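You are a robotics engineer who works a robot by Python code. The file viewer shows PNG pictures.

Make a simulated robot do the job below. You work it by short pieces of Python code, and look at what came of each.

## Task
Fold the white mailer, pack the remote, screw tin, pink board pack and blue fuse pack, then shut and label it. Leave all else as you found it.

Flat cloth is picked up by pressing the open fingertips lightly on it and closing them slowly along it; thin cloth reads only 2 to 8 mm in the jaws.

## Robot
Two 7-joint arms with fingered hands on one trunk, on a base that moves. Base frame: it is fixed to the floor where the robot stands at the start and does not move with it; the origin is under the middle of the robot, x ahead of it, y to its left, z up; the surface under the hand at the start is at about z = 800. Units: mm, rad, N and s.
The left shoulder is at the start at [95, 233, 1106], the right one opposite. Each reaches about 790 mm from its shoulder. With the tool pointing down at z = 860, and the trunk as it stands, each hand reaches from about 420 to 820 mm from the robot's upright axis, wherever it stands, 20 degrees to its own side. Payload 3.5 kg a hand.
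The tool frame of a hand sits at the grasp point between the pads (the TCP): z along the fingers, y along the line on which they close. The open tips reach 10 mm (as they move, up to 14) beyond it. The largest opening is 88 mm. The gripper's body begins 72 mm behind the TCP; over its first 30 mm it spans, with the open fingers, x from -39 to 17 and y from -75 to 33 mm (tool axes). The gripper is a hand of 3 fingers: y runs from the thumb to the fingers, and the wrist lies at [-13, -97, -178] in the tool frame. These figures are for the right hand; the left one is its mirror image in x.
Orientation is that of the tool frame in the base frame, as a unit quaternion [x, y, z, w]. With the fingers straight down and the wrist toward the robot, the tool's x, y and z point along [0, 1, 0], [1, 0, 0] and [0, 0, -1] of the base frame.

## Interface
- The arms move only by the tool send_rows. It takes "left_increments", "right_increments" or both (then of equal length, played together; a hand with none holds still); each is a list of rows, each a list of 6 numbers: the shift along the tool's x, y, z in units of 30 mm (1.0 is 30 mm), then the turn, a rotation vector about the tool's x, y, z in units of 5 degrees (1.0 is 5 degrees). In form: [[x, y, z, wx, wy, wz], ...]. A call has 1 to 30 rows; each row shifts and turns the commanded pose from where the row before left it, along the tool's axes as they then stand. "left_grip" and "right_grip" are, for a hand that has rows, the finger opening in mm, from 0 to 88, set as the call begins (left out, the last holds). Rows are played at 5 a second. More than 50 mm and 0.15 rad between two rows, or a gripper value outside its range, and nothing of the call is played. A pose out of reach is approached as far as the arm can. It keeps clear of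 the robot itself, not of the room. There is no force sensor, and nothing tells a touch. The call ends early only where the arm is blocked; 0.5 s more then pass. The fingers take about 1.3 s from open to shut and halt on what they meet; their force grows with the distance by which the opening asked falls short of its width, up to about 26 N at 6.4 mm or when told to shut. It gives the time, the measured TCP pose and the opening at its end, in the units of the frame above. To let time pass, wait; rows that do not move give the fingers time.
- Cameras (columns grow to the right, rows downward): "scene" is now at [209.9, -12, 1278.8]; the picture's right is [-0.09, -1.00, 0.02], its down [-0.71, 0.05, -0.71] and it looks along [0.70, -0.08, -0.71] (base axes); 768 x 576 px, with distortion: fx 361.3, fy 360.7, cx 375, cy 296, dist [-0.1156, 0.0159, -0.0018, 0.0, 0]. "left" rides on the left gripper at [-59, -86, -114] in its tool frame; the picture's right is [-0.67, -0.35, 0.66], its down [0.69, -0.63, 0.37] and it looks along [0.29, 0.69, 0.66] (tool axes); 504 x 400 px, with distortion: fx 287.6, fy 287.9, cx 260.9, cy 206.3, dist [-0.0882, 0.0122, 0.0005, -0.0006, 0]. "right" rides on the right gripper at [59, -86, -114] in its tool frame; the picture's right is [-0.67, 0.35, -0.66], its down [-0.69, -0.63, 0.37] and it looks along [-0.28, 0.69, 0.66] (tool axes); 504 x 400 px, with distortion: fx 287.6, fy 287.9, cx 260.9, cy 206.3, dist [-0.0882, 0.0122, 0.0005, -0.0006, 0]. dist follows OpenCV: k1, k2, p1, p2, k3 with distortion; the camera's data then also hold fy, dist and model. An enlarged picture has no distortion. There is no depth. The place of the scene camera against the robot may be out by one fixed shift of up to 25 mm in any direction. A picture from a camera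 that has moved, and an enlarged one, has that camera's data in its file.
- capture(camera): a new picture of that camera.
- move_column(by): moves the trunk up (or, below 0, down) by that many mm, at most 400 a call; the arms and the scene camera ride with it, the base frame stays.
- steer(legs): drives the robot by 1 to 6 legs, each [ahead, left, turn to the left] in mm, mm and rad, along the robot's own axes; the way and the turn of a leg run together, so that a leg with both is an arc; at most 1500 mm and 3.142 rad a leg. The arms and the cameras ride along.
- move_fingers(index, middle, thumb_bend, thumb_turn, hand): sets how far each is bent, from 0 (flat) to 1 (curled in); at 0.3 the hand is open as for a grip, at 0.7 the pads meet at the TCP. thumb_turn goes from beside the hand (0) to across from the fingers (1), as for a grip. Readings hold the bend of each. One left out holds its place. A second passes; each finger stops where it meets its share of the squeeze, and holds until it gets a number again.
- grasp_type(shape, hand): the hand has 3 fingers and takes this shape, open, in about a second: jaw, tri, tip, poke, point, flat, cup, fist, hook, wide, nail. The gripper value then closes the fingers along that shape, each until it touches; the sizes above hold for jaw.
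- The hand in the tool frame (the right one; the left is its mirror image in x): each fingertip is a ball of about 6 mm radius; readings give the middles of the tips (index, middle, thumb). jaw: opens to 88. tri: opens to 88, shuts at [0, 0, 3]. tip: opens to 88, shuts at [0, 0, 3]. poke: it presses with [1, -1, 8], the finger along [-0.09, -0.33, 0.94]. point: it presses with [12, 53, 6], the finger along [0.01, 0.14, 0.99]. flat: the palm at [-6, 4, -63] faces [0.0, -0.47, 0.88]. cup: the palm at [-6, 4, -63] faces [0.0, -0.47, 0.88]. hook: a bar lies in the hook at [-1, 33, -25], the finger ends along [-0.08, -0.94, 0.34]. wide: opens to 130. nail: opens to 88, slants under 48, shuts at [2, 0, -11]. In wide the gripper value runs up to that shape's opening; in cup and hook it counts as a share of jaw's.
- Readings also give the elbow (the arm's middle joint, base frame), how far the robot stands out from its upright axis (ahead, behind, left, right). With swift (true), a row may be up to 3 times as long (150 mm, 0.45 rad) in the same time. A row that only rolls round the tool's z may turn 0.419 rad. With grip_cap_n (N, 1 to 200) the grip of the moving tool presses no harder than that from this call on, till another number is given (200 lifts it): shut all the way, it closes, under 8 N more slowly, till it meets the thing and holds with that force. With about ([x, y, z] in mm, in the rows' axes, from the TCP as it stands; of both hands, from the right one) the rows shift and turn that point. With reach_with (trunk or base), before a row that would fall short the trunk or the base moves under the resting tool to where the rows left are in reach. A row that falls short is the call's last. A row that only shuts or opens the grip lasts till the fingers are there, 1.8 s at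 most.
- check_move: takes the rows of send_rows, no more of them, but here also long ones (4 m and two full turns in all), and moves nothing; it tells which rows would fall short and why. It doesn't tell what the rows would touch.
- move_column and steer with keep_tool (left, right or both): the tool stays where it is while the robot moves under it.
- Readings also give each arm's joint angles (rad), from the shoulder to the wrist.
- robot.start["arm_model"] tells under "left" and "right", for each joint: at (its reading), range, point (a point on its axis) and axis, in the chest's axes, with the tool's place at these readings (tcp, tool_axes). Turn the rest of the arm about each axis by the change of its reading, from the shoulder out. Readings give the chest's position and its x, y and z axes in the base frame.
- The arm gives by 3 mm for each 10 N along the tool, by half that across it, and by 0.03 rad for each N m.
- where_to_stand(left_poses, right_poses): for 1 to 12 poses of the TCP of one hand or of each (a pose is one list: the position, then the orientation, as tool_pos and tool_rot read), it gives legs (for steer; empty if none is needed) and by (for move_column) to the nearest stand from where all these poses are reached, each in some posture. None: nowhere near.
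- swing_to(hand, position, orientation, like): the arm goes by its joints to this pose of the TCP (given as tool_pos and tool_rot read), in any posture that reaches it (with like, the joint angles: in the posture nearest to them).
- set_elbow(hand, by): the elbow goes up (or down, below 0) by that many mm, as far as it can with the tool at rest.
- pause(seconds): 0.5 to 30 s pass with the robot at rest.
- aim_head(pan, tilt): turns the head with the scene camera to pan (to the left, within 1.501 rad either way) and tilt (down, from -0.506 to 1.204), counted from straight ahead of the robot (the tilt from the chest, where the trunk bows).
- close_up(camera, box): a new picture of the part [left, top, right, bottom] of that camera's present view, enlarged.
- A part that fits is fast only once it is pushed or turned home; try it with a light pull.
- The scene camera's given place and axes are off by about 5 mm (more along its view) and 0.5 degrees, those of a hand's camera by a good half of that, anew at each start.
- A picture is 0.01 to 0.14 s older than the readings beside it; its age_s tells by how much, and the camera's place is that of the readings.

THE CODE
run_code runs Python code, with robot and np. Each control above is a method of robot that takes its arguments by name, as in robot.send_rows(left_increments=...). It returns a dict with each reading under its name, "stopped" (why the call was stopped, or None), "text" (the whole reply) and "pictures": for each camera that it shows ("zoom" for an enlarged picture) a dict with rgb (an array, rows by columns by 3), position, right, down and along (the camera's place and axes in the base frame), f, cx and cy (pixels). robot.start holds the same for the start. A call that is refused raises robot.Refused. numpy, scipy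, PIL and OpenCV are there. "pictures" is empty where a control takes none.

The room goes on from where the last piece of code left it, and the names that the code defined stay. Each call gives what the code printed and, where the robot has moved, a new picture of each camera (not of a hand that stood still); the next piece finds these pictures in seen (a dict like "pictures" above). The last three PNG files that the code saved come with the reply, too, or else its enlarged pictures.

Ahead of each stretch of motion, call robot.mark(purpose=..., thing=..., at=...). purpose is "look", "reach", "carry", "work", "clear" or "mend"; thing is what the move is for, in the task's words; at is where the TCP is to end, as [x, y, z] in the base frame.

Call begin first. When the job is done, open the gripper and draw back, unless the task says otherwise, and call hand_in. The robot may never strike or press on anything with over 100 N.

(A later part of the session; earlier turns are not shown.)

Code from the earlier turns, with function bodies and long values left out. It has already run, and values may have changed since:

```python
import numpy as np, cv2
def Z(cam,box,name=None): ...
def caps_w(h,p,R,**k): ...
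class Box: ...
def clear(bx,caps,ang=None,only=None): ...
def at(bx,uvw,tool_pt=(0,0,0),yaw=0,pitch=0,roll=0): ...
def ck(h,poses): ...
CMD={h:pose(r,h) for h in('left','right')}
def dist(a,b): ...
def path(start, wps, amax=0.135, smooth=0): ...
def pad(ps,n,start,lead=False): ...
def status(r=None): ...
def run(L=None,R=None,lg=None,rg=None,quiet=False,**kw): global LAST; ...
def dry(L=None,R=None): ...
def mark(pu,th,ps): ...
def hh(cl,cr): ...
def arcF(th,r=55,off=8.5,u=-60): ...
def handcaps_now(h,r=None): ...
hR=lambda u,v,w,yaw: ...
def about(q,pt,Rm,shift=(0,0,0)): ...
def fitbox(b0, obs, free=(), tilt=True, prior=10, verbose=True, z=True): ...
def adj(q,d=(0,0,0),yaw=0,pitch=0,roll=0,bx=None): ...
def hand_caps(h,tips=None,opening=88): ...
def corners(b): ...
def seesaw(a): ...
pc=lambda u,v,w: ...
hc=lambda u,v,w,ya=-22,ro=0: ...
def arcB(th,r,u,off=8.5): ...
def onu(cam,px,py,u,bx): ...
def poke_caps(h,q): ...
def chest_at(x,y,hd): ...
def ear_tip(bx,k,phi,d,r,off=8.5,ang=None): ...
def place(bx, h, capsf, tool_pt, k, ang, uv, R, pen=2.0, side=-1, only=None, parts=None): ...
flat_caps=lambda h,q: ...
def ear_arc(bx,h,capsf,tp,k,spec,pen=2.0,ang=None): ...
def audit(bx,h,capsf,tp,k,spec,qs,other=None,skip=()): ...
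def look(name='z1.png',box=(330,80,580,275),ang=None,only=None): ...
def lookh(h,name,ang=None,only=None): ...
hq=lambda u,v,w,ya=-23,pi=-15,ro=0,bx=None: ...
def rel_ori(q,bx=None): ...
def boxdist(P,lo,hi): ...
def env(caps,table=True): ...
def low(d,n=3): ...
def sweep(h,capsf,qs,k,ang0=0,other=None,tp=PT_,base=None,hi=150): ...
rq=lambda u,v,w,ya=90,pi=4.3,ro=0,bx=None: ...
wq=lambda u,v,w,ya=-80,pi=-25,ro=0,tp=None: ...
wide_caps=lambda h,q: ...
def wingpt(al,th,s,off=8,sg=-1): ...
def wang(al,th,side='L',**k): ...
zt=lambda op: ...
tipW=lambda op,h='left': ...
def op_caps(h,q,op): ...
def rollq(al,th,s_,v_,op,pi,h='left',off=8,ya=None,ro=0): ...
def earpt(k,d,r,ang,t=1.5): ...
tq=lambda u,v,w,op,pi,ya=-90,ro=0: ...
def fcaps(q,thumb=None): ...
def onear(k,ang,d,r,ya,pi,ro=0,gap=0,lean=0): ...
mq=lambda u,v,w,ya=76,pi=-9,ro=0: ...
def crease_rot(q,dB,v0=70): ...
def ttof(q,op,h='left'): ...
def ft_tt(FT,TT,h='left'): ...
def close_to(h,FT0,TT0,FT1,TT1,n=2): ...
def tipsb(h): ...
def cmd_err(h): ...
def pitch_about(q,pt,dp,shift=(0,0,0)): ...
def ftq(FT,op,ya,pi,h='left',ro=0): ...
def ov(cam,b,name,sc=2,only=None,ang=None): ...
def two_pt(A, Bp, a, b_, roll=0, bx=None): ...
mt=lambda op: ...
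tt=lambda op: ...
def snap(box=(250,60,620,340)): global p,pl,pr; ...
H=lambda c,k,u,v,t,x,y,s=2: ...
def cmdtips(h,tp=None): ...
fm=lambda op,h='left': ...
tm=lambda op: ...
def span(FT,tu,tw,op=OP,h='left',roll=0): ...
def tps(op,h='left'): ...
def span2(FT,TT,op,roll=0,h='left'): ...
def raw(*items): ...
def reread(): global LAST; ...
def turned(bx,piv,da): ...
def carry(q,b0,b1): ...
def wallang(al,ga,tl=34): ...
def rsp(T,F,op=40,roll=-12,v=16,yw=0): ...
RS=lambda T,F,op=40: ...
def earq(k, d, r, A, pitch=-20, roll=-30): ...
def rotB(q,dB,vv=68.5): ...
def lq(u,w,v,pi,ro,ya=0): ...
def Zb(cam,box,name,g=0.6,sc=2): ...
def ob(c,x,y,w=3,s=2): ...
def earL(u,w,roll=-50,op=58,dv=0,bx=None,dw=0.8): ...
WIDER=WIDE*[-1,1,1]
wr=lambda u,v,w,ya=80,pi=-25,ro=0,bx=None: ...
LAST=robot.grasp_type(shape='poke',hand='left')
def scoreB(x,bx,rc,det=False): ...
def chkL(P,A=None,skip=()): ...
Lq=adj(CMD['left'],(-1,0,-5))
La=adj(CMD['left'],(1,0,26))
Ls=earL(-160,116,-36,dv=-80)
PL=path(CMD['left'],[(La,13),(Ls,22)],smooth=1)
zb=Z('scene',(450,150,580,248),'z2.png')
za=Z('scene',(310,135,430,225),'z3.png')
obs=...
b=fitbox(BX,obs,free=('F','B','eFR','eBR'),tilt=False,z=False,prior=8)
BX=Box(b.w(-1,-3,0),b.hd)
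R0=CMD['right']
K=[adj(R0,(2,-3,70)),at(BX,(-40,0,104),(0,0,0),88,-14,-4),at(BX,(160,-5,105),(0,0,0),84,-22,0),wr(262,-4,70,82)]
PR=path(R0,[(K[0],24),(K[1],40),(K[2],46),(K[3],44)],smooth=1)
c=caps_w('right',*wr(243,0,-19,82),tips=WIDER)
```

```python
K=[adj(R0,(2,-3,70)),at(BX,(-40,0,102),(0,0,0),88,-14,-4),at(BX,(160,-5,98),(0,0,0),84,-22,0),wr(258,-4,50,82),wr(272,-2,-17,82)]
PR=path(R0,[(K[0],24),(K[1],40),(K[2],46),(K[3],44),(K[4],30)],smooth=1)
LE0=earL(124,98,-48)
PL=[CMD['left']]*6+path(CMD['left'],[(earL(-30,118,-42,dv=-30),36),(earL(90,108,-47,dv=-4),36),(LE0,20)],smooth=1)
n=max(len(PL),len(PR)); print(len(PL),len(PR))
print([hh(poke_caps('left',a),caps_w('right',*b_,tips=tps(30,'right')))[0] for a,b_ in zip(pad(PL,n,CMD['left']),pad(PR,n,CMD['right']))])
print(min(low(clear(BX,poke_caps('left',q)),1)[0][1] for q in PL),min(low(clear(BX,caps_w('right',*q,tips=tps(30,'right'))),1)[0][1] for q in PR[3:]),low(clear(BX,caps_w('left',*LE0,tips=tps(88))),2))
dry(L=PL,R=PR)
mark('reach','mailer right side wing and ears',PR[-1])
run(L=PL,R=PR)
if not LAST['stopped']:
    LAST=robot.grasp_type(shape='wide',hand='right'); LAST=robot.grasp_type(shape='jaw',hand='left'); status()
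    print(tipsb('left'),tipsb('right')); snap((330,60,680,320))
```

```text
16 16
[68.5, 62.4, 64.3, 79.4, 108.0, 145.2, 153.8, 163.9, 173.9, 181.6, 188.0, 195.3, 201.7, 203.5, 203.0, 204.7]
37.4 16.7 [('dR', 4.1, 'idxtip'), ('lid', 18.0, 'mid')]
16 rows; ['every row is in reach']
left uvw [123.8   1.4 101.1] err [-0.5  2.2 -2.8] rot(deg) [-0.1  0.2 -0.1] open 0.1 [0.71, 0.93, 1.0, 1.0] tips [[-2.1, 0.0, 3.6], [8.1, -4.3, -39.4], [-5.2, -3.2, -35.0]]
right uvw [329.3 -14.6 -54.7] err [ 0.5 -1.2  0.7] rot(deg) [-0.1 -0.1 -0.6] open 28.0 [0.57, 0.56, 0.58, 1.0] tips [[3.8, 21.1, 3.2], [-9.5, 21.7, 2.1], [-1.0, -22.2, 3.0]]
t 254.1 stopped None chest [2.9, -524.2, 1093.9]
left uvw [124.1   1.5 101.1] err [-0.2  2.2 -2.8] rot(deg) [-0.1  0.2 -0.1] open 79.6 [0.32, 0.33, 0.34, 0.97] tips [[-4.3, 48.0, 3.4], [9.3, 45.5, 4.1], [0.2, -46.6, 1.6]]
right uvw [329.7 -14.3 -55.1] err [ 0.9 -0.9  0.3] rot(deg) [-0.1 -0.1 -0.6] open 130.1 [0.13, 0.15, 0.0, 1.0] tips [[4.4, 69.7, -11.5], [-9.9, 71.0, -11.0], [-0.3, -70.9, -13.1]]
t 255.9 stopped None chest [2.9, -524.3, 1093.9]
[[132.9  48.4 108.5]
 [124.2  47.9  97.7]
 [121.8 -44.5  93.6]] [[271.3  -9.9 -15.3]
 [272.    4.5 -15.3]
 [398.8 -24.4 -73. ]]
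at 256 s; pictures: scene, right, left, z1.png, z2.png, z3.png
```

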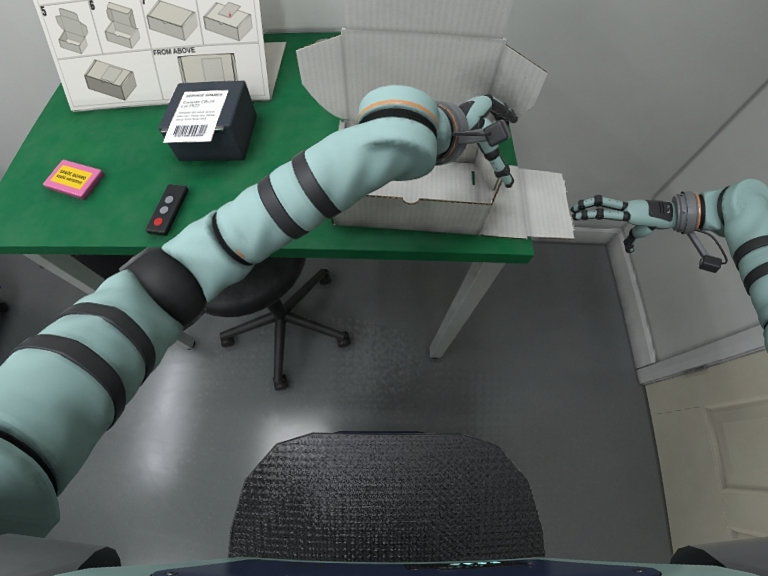

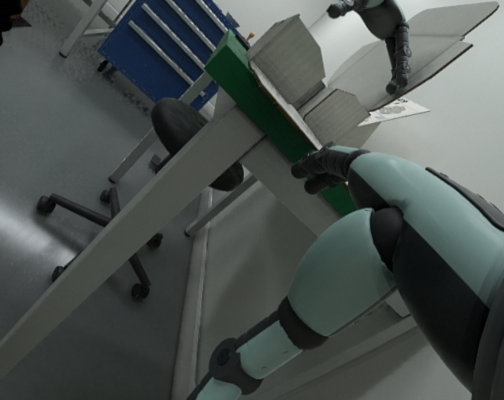

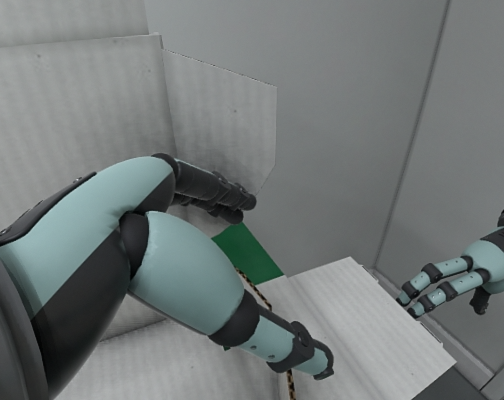

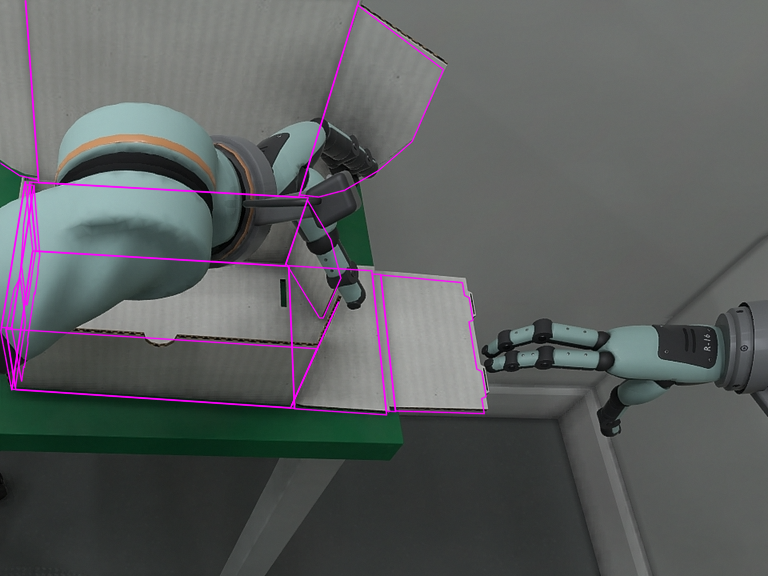

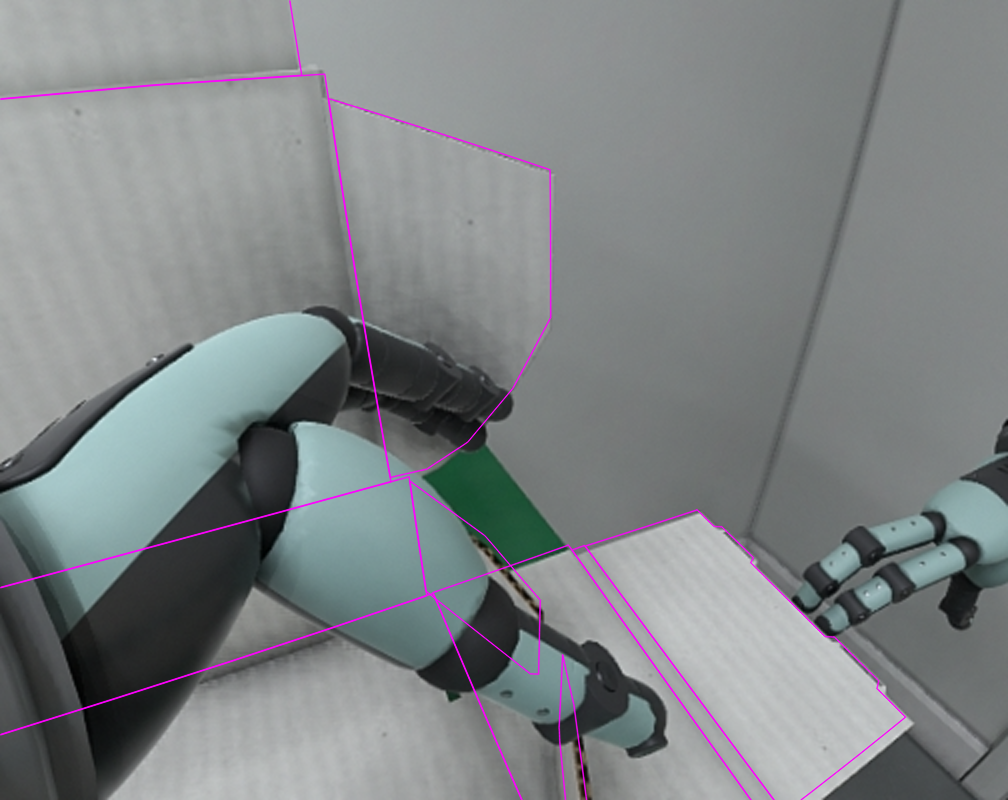

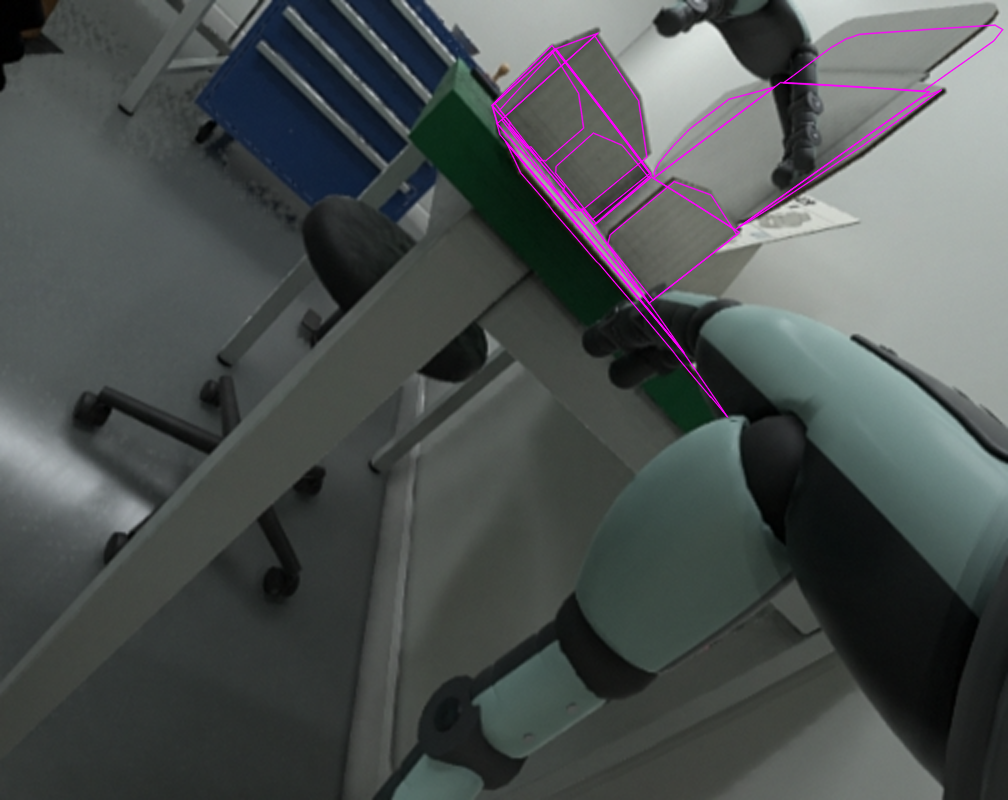

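```python
TL58=np.array([[-4.5,35.1,4.3],[8.8,35.3,3.3],[1.2,-35,1.6]])
OFFL=np.array([0.3,-2.2,2.8])
def earL(u,w,roll=-48,dv=0,dw=0.6,off=OFFL):
    return two_pt(np.array((u,35+dv,w+dw))+off,np.array((u,-35+dv,w-dw))+off,TL58[1],TL58[2],roll)
PL=[earL(125,92),earL(124,84),earL(123.5,76),earL(122.5,71),earL(119,68.5),earL(113.5,68),earL(108.5,67.5),earL(107,65.5),earL(107,63.5)]
PR=path(CMD['right'],[(wr(244,-1,-24,82),5)])
mark('work','mailer right ears in',PL[-1])
run(L=PL,R=PR,lg=58)
print(tipsb('left'),tipsb('right'))
A={**BX.ang,'eFR':92,'eBR':92}; BX.ang.update(A); snap((380,100,640,295))
```

```text
left uvw [109.  -4.  75.] err [ 0.2 -0.6  3.4] rot(deg) [-0.1 -0.5 -0.2] open 58.0 [0.44, 0.44, 0.44, 0.98] tips [[-4.9, 35.9, 4.0], [8.8, 35.0, 3.1], [-3.3, -33.5, 2.6]]
right uvw [301.1 -13.  -61.8] err [ 0.4 -0.6  0.6] rot(deg) [-0.1 -0.1 -0.6] open 129.2 [0.13, 0.15, 0.0, 1.0] tips [[4.4, 69.7, -11.5], [-8.9, 72.4, -10.4], [-0.3, -70.9, -13.1]]
t 258.7 stopped None chest [0.8, -524.5, 1094.2]
[[117.3  31.2  80. ]
 [107.5  31.9  70.3]
 [111.3 -37.5  72. ]] [[242.7  -8.5 -22. ]
 [241.9   5.  -21.9]
 [370.2 -23.1 -79.7]]
at 259 s; pictures: scene, right, left, z1.png, z2.png, z3.png
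```

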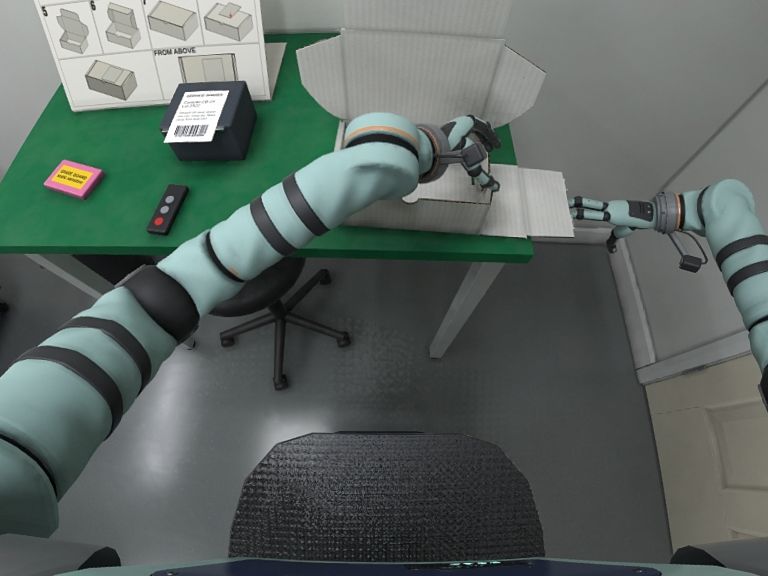

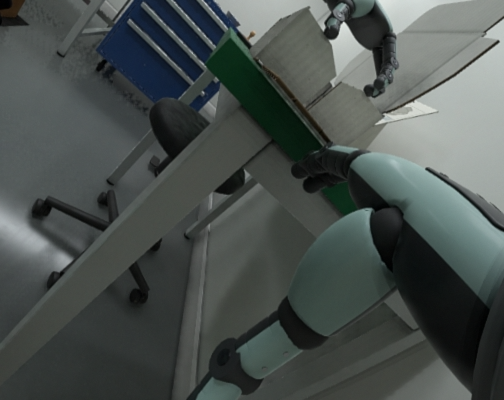

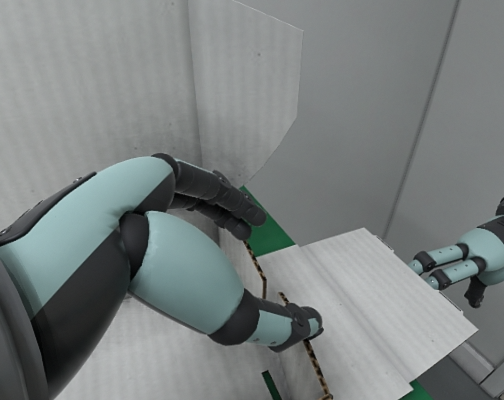

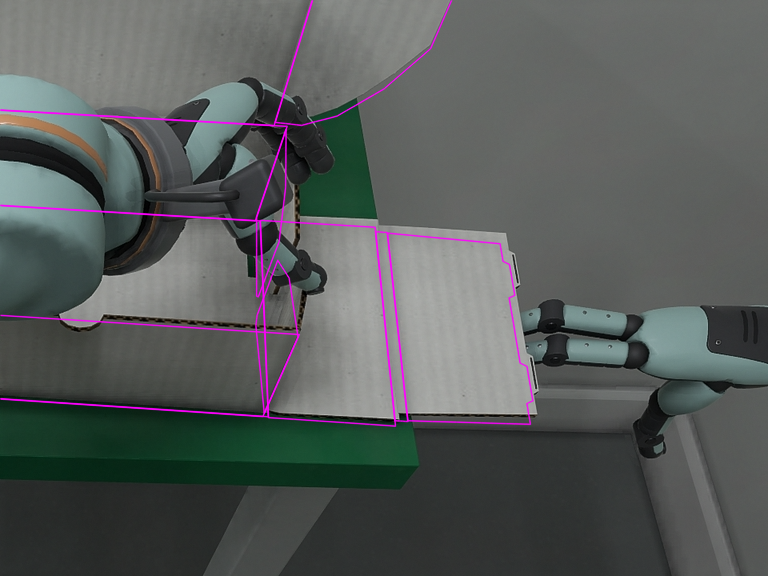

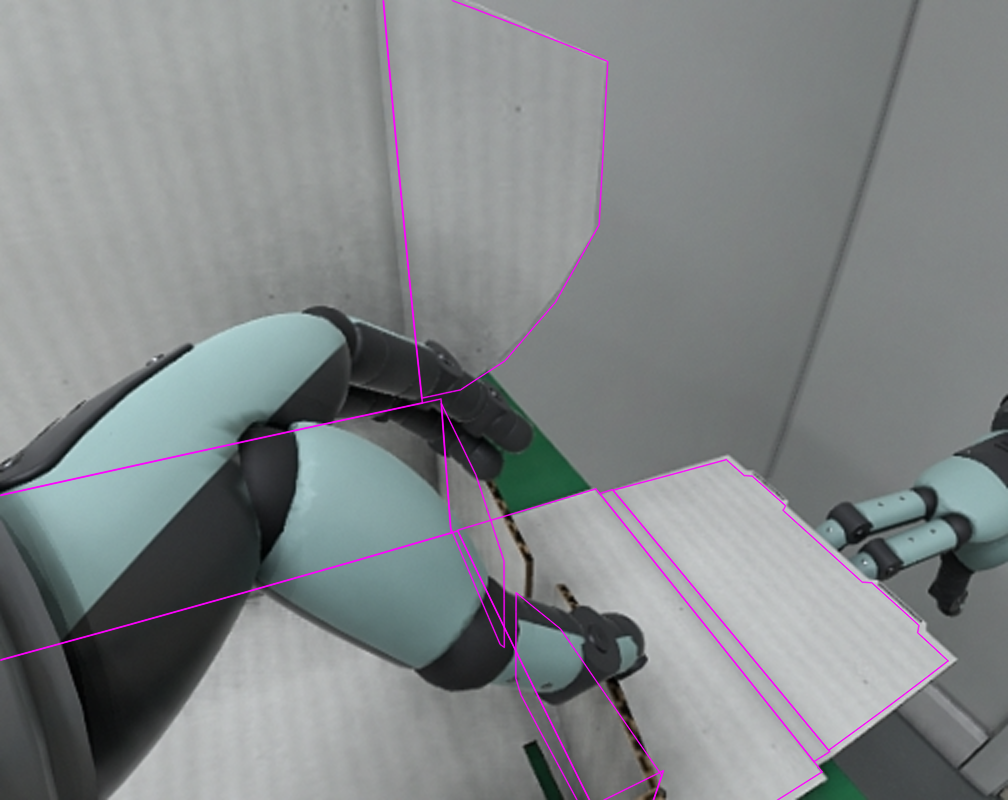

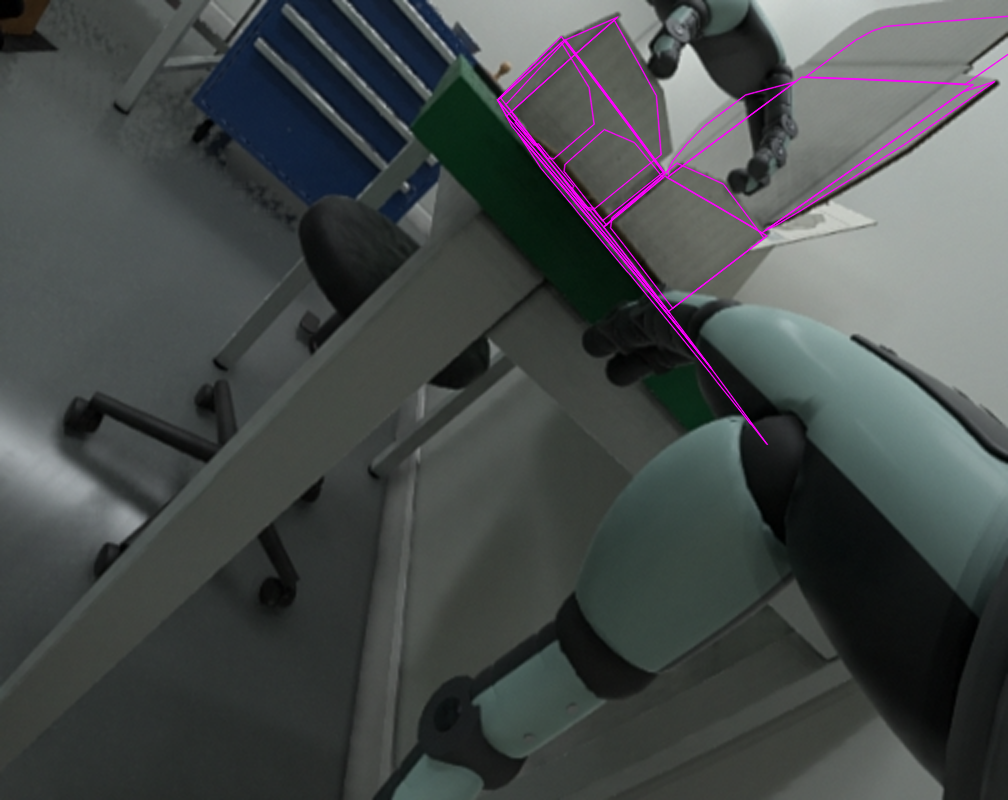

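```python
za=Zb('scene',(440,145,530,240),'z1.png',g=0.8,sc=1); zl=Zb('left',(215,215,375,400),'z2.png',g=0.9); zr=Zb('right',(240,0,400,160),'z3.png',g=0.7)
```

```text
at 259 s; pictures: z1.png, z2.png, z3.png
```

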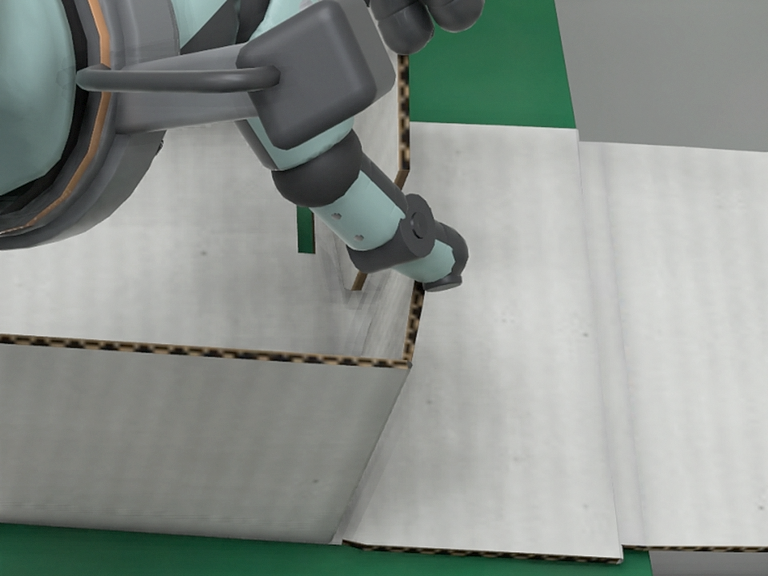

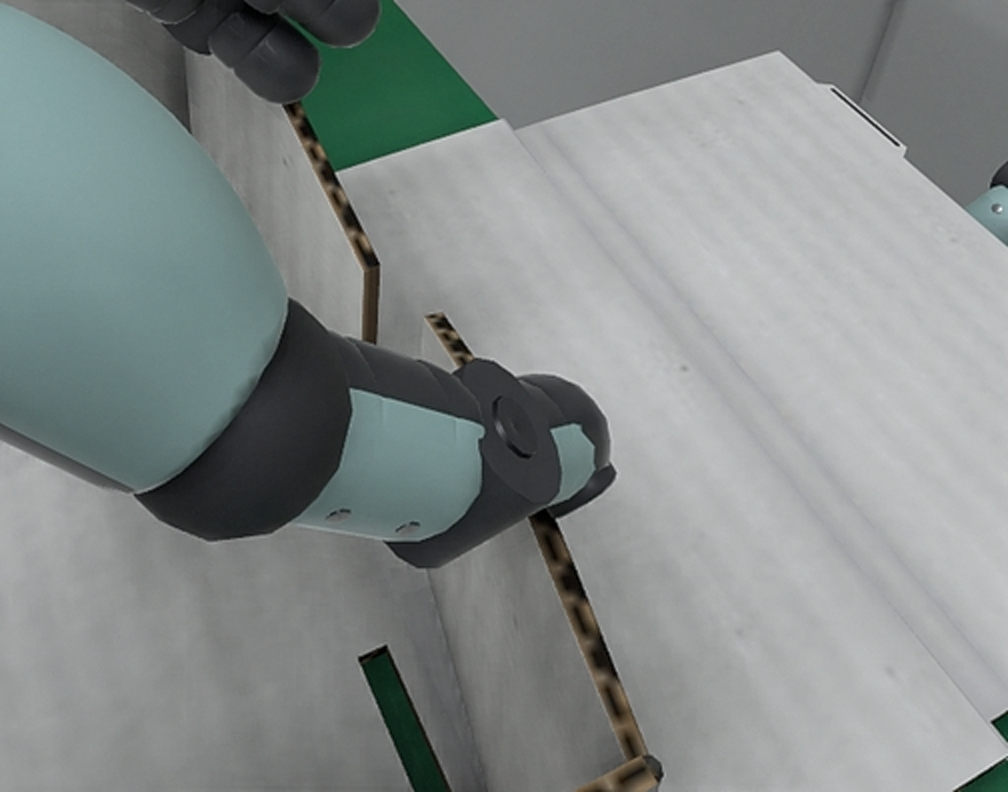

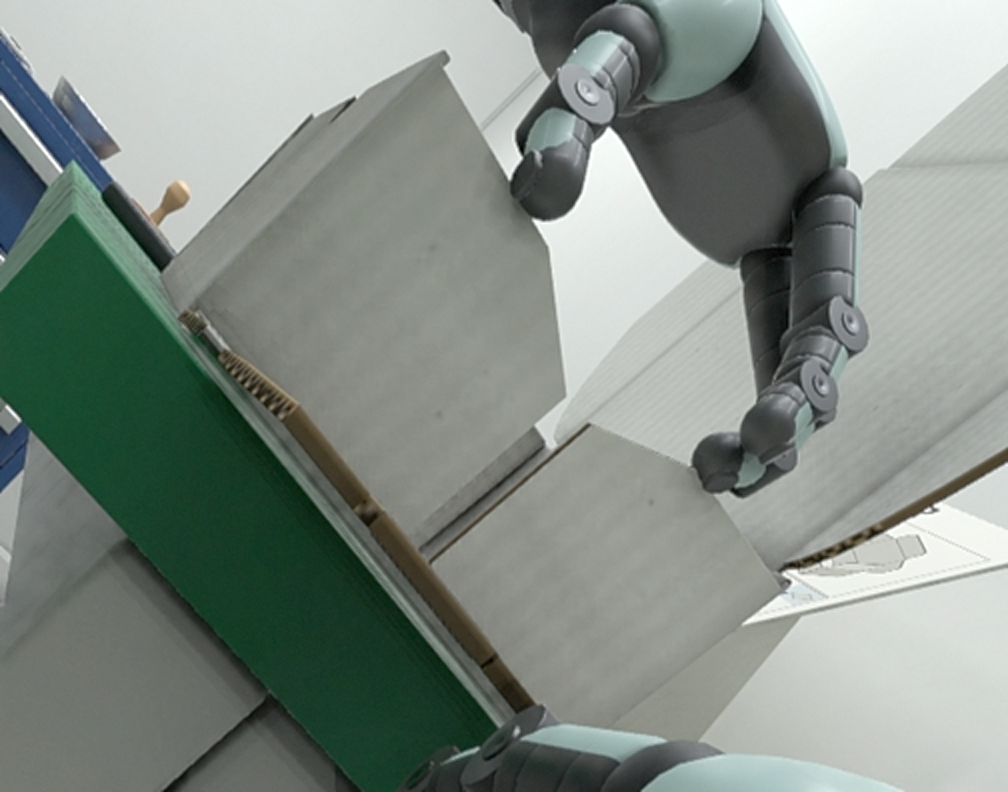

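```python
obs=[H(zl,'base',102,-22.3,3,372,653),H(zl,'eFR',170.3,-120.5,1.5,433,315),H(zl,'eBR',170.3,120.5,1.5,371,266),H(zl,'F',105,-138,1.5,648,768),H(zl,'oR',178.8,70.3,3,498,120),H(zl,'iR',251.6,63.3,3,779,52),H(zl,'oR',178.8,-70.3,3,1006,758)]
b2=fitbox(BX,obs,free=('F','B','eFR','eBR','oR'),tilt=False,z=False,prior=6)
obs=[H(za,'base',102,22.3,3,305,253,1),H(za,'eBR',170.3,120.5,1.5,405,171,1),H(za,'eBR',170.3,77,1.5,357,288,1),H(za,'F',105,-138,1.5,407,363,1),H(za,'oR',178.8,70.3,3,577,129,1),H(za,'oR',178.8,-70.3,3,622,558,1),H(za,'oR',108,-70.3,3,343,540,1)]
b=fitbox(BX,obs,free=('F','B','eBR','oR'),tilt=False,z=False,prior=6)
```

```text
o [ 516.6 -564.9  801. ] rel [-3.7 -2.9  0. ] hd -5.0 tilt [0. 0. 0.] {'oL': 90.0, 'tL': 90.0, 'iL': 90.0, 'F': 91.9, 'B': 89.4, 'eBR': 82.7, 'eFR': 78.1, 'lid': -3.0, 'dR': 22.0, 'oR': 1.3, 'eFL': 90.0, 'eBL': 90.0}
res [0.5 0.8 0.1 0.9 1.8 0.9 2.1]
o [ 521.4 -568.7  801. ] rel [-0.4  2.3  0. ] hd -4.8 tilt [0. 0. 0.] {'oL': 90.0, 'tL': 90.0, 'iL': 90.0, 'F': 92.8, 'B': 89.3, 'eBR': 82.7, 'eFR': 92.0, 'lid': -3.0, 'dR': 22.0, 'oR': 0.8, 'eFL': 90.0, 'eBL': 90.0}
res [0.4 0.2 0.3 0.2 0.6 0.7 0.3]
at 259 s; pictures: none, as the robot has not moved
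```

```python
def earL2(um,ut,w,roll=-48,off=OFFL):
    return two_pt(np.array((um,35,w+0.6))+off,np.array((ut,-35,w-0.6))+off,TL58[1],TL58[2],roll)
PL=[earL2(105,104,66),earL2(101.5,99,66.3),earL2(98.5,94.5,66.3),earL2(98,94,64.8)]
mark('work','mailer right ears in',PL[-1])
run(L=PL)
print(tipsb('left'),tipsb('right'))
za=Zb('scene',(440,145,530,240),'z1.png',g=0.8,sc=1); zl=Zb('left',(215,215,375,400),'z2.png',g=0.9); zr=Zb('right',(240,0,400,160),'z3.png',g=0.7)
```

```text
left uvw [97.2 -4.4 76.7] err [-0.5 -1.   3.8] rot(deg) [-0.3 -0.1  0. ] open 58.4 [0.44, 0.43, 0.43, 1.0] tips [[-4.9, 35.9, 4.0], [8.8, 35.2, 2.7], [0.3, -35.8, 2.3]]
right uvw [301.2 -12.8 -61.8] err [ 0.5 -0.4  0.6] rot(deg) [-0.1 -0.1 -0.6] open 130.0 [0.13, 0.16, 0.0, 1.0] tips [[4.4, 69.7, -11.5], [-9.2, 70.3, -11.1], [-0.3, -70.9, -13.1]]
t 260.0 stopped None chest [1.2, -524.6, 1094.0]
[[107.4  30.2  81.5]
 [ 97.3  31.7  72.2]
 [ 94.8 -39.8  71.1]] [[242.8  -8.3 -22. ]
 [244.2   5.2 -22.2]
 [370.3 -22.9 -79.7]]
at 260 s; pictures: scene, left, z1.png, z2.png, z3.png
```

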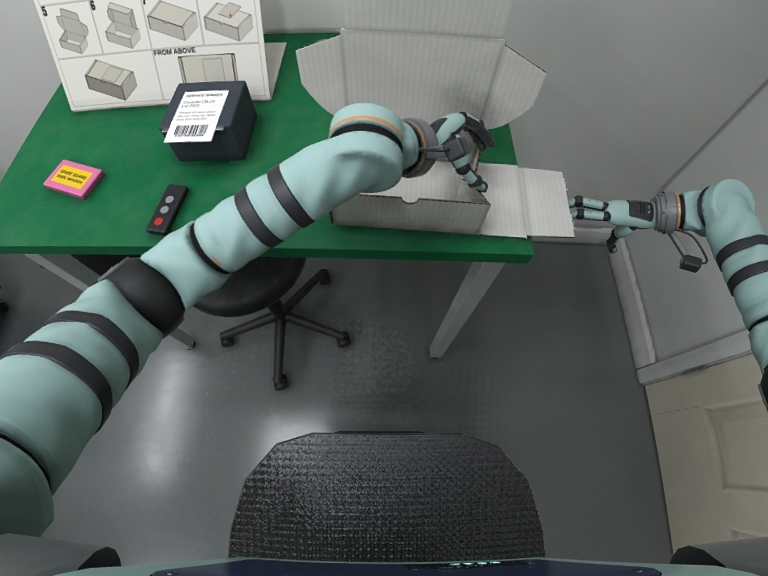

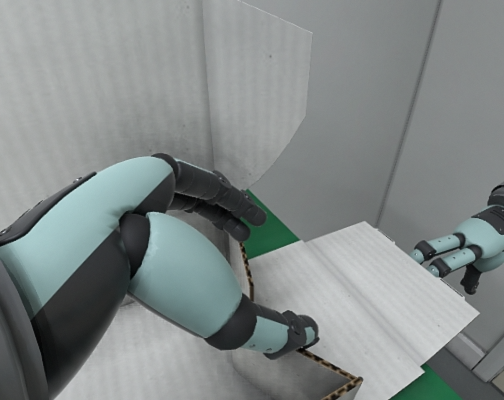

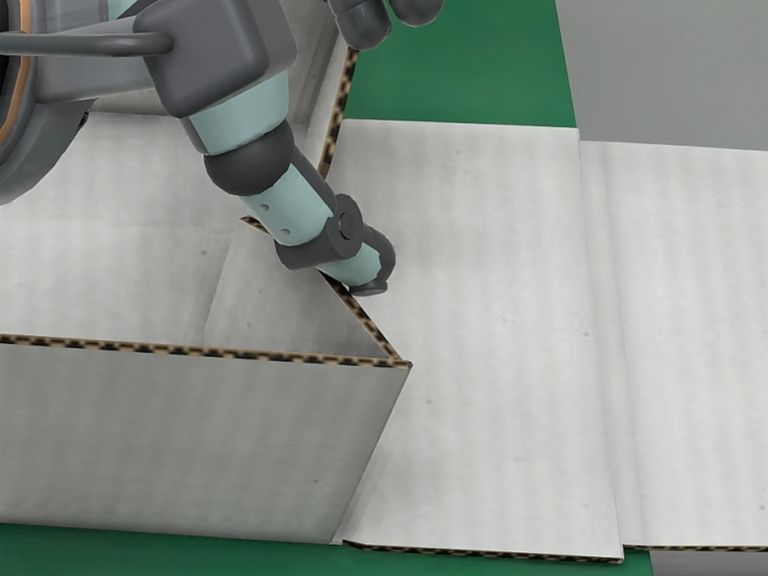

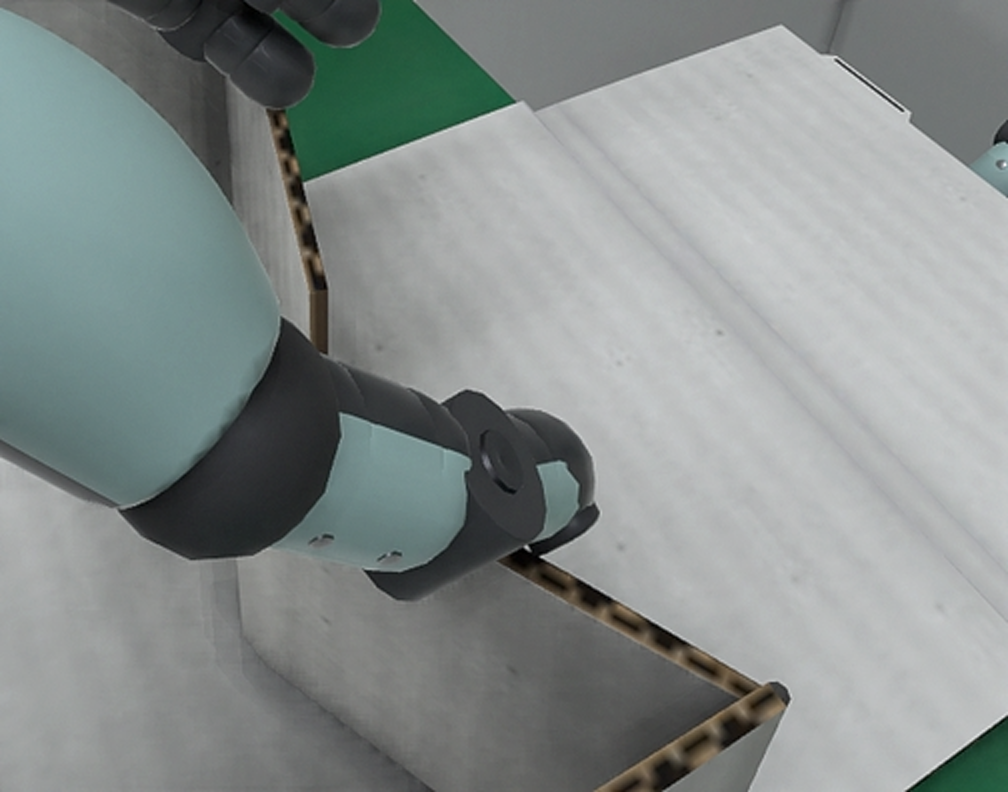

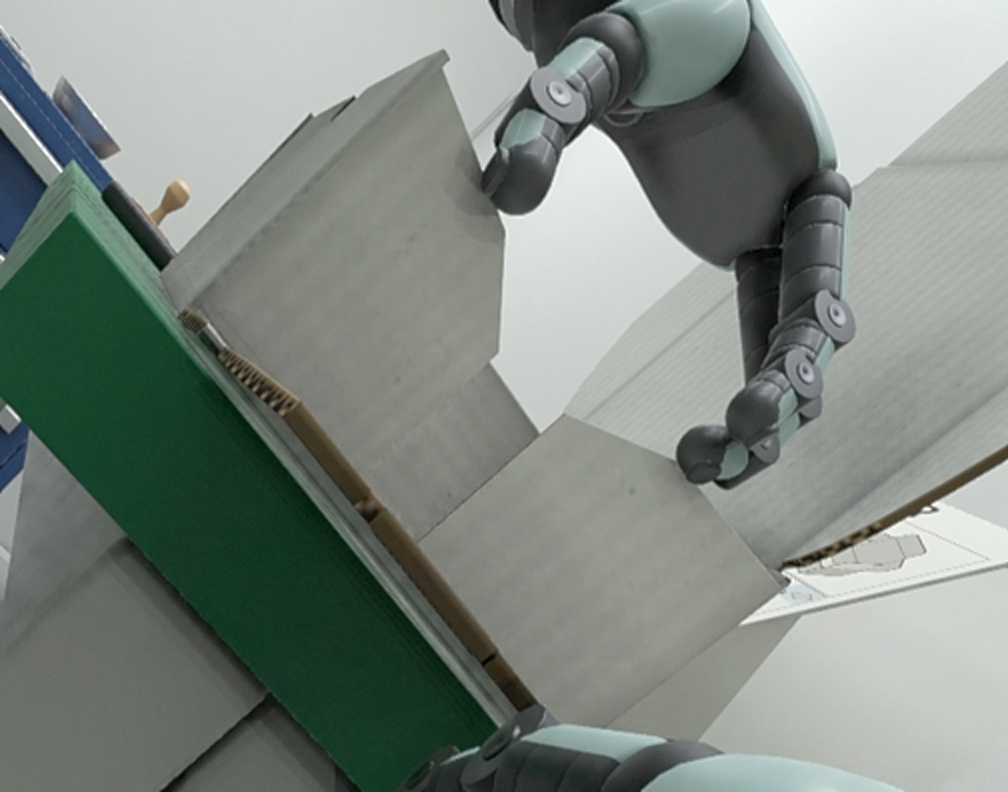

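```python
BX.ang.update(eFR=116,eBR=98)
WIDER=np.array(LAST['right_fingertips']); WTR=WIDER[:2].mean(0)
sched=[(4,0,57,18),(13,3,56,15),(25,7,55,11),(39,12,54,9),(54,16,53,8),(68,20,52,8)]
Wq=[]
lc=handcaps_now('left')
for al,th,s_,off in sched:
    u_,w_=wingpt(al,th,s_,off,1); q=wr(u_,-1,w_,82+6*al/68); Wq.append(q); c=caps_w('right',*q,tips=WIDER)
    print((al,th),round(u_),round(w_),low(clear(BX,c,wang(al,th,'R')),2),low(env(c),1),hh(c,lc),low(clear(BX,lc,wang(al,th,'R'),['oR','iR']),1))
PR=path(CMD['right'],[(Wq[0],12)]+[(q,17) for q in Wq[1:]],smooth=1); print(len(PR),ck('right',PR))
mark('work','mailer right side wall up',PR[-1])
run(R=PR)
print(tipsb('left'),tipsb('right'))
BX.ang=wang(68,20,'R'); snap((380,70,660,280))
```

```text
(4, 0) 242 -7 [('iR', -0.5, 'idx'), ('tR', 52.3, 'idxtip')] [('table', 48.7, 'idxtip')] (150.5, 'midtip', 'idxtip') [('oR', 62.8, 'thumbtip')]
(13, 3) 240 20 [('iR', 0.1, 'idx'), ('tR', 50.7, 'idxtip')] [('table', 50.4, 'idxtip')] (135.8, 'midtip', 'idxtip') [('oR', 62.8, 'thumbtip')]
(25, 7) 229 54 [('iR', 0.1, 'idx'), ('tR', 49.1, 'idxtip')] [('table', 62.2, 'idxtip')] (114.6, 'midtip', 'idxtip') [('oR', 60.6, 'midtip')]
(39, 12) 208 86 [('iR', 0.8, 'idxtip'), ('tR', 48.1, 'idxtip')] [('table', 82.3, 'idxtip')] (90.4, 'midtip', 'idxtip') [('oR', 53.7, 'midtip')]
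(54, 16) 177 111 [('iR', -0.0, 'idxtip'), ('tR', 47.1, 'midtip')] [('table', 104.0, 'midtip')] (66.7, 'midtip', 'idxtip') [('oR', 39.6, 'idxtip')]
(68, 20) 145 124 [('iR', -0.1, 'midtip'), ('dR', 38.6, 'mid')] [('table', 102.9, 'thumbtip')] (48.8, 'midtip', 'idxtip') [('iR', 20.3, 'idxtip')]
12 every row is in reach
left uvw [96.1 -2.5 72.4] err [-1.6  0.9 -0.5] rot(deg) [-0.  -0.   0.1] open 53.1 [0.46, 0.45, 0.47, 1.0] tips [[-5.0, 31.9, 4.1], [9.1, 34.4, 3.5], [-0.1, -31.8, 3.1]]
right uvw [204.9  -3.7  84.9] err [1.2 1.8 0.7] rot(deg) [ 0.2  0.  -0.5] open 130.0 [0.13, 0.15, 0.0, 1.0] tips [[4.4, 69.7, -11.5], [-10.2, 71.9, -10.0], [-0.3, -70.9, -13.1]]
t 263.0 stopped None chest [3.3, -524.6, 1094.2]
[[106.   28.2  76.9]
 [ 96.5  32.9  67.2]
 [ 95.  -34.   66.8]] [[146.4  -5.6 124.8]
 [144.4   9.1 124.4]
 [274.6  -6.4  66.8]]
at 263 s; pictures: scene, right, left, z1.png, z2.png, z3.png
```

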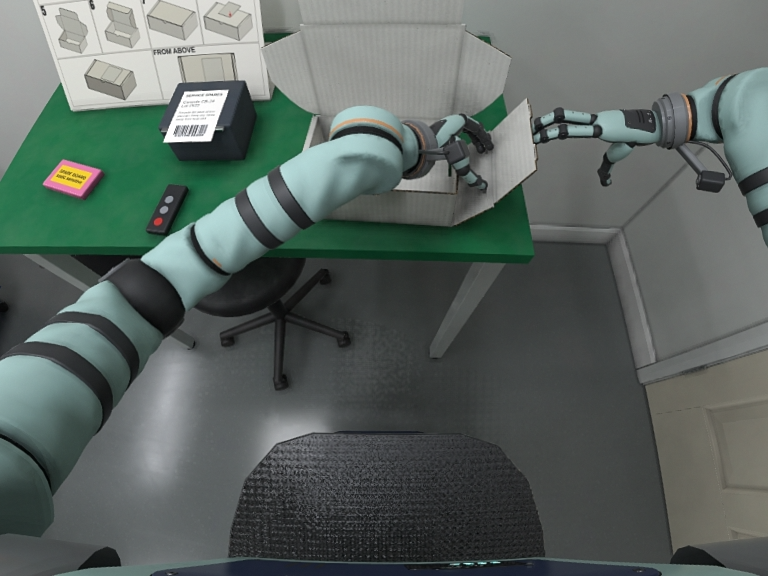

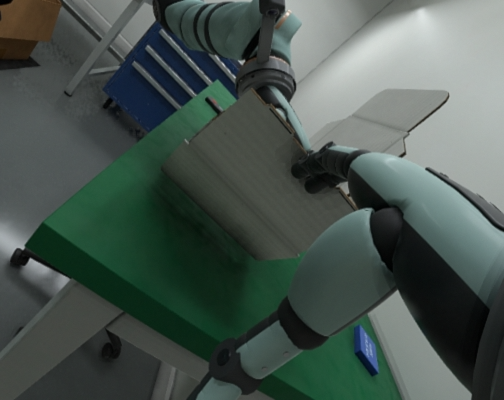

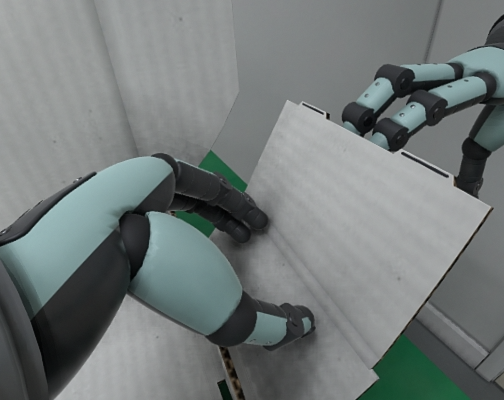

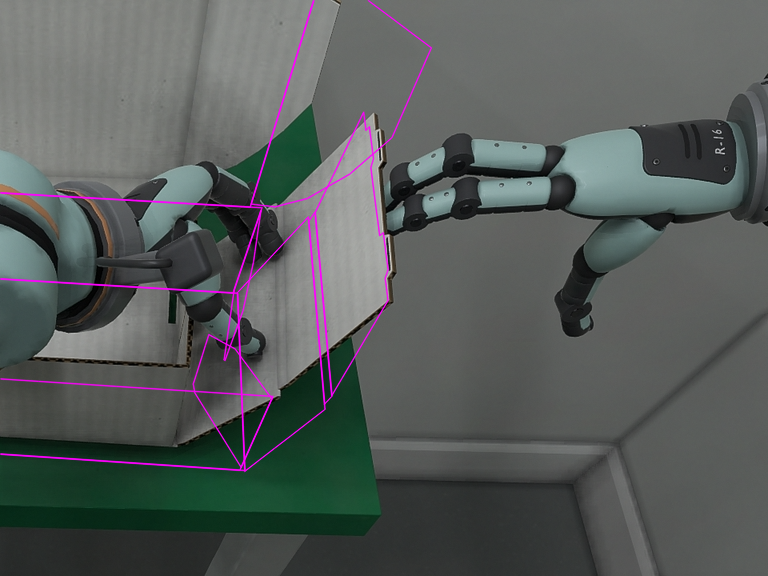

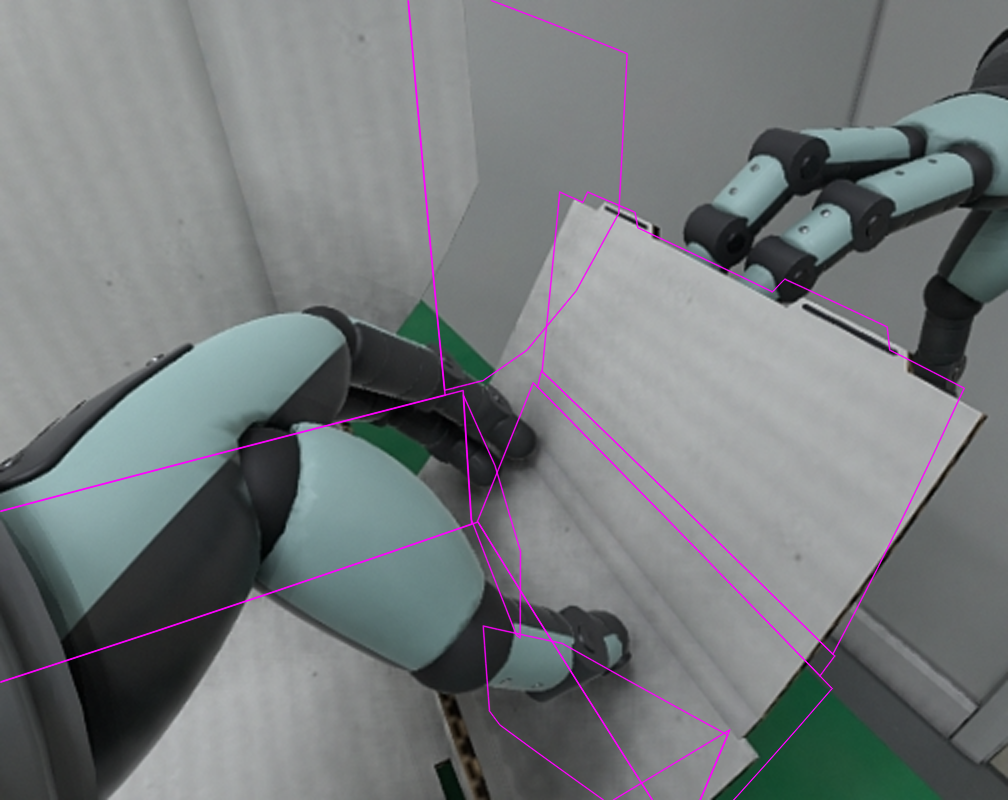

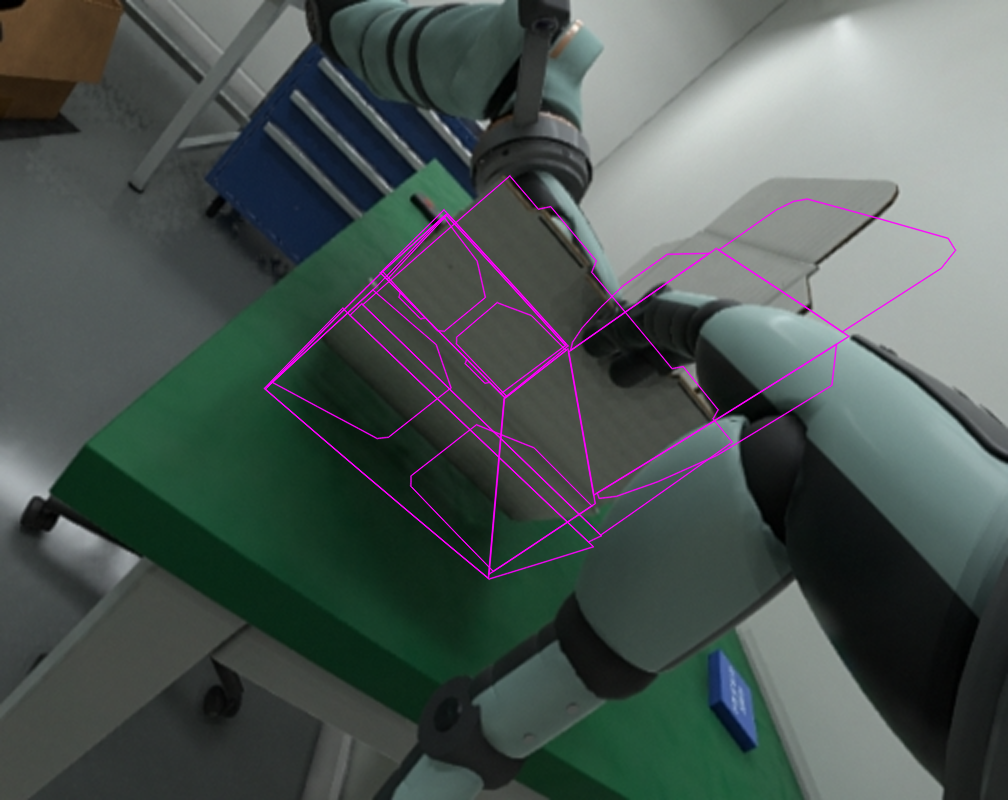

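```python
za=Zb('scene',(425,90,555,235),'z1.png',g=0.8,sc=1); zc=Zb('scene',(255,0,525,160),'z2.png',g=0.8,sc=1); zl=Zb('left',(190,90,500,400),'z3.png',g=0.9)
```

```text
at 263 s; pictures: z1.png, z2.png, z3.png
```

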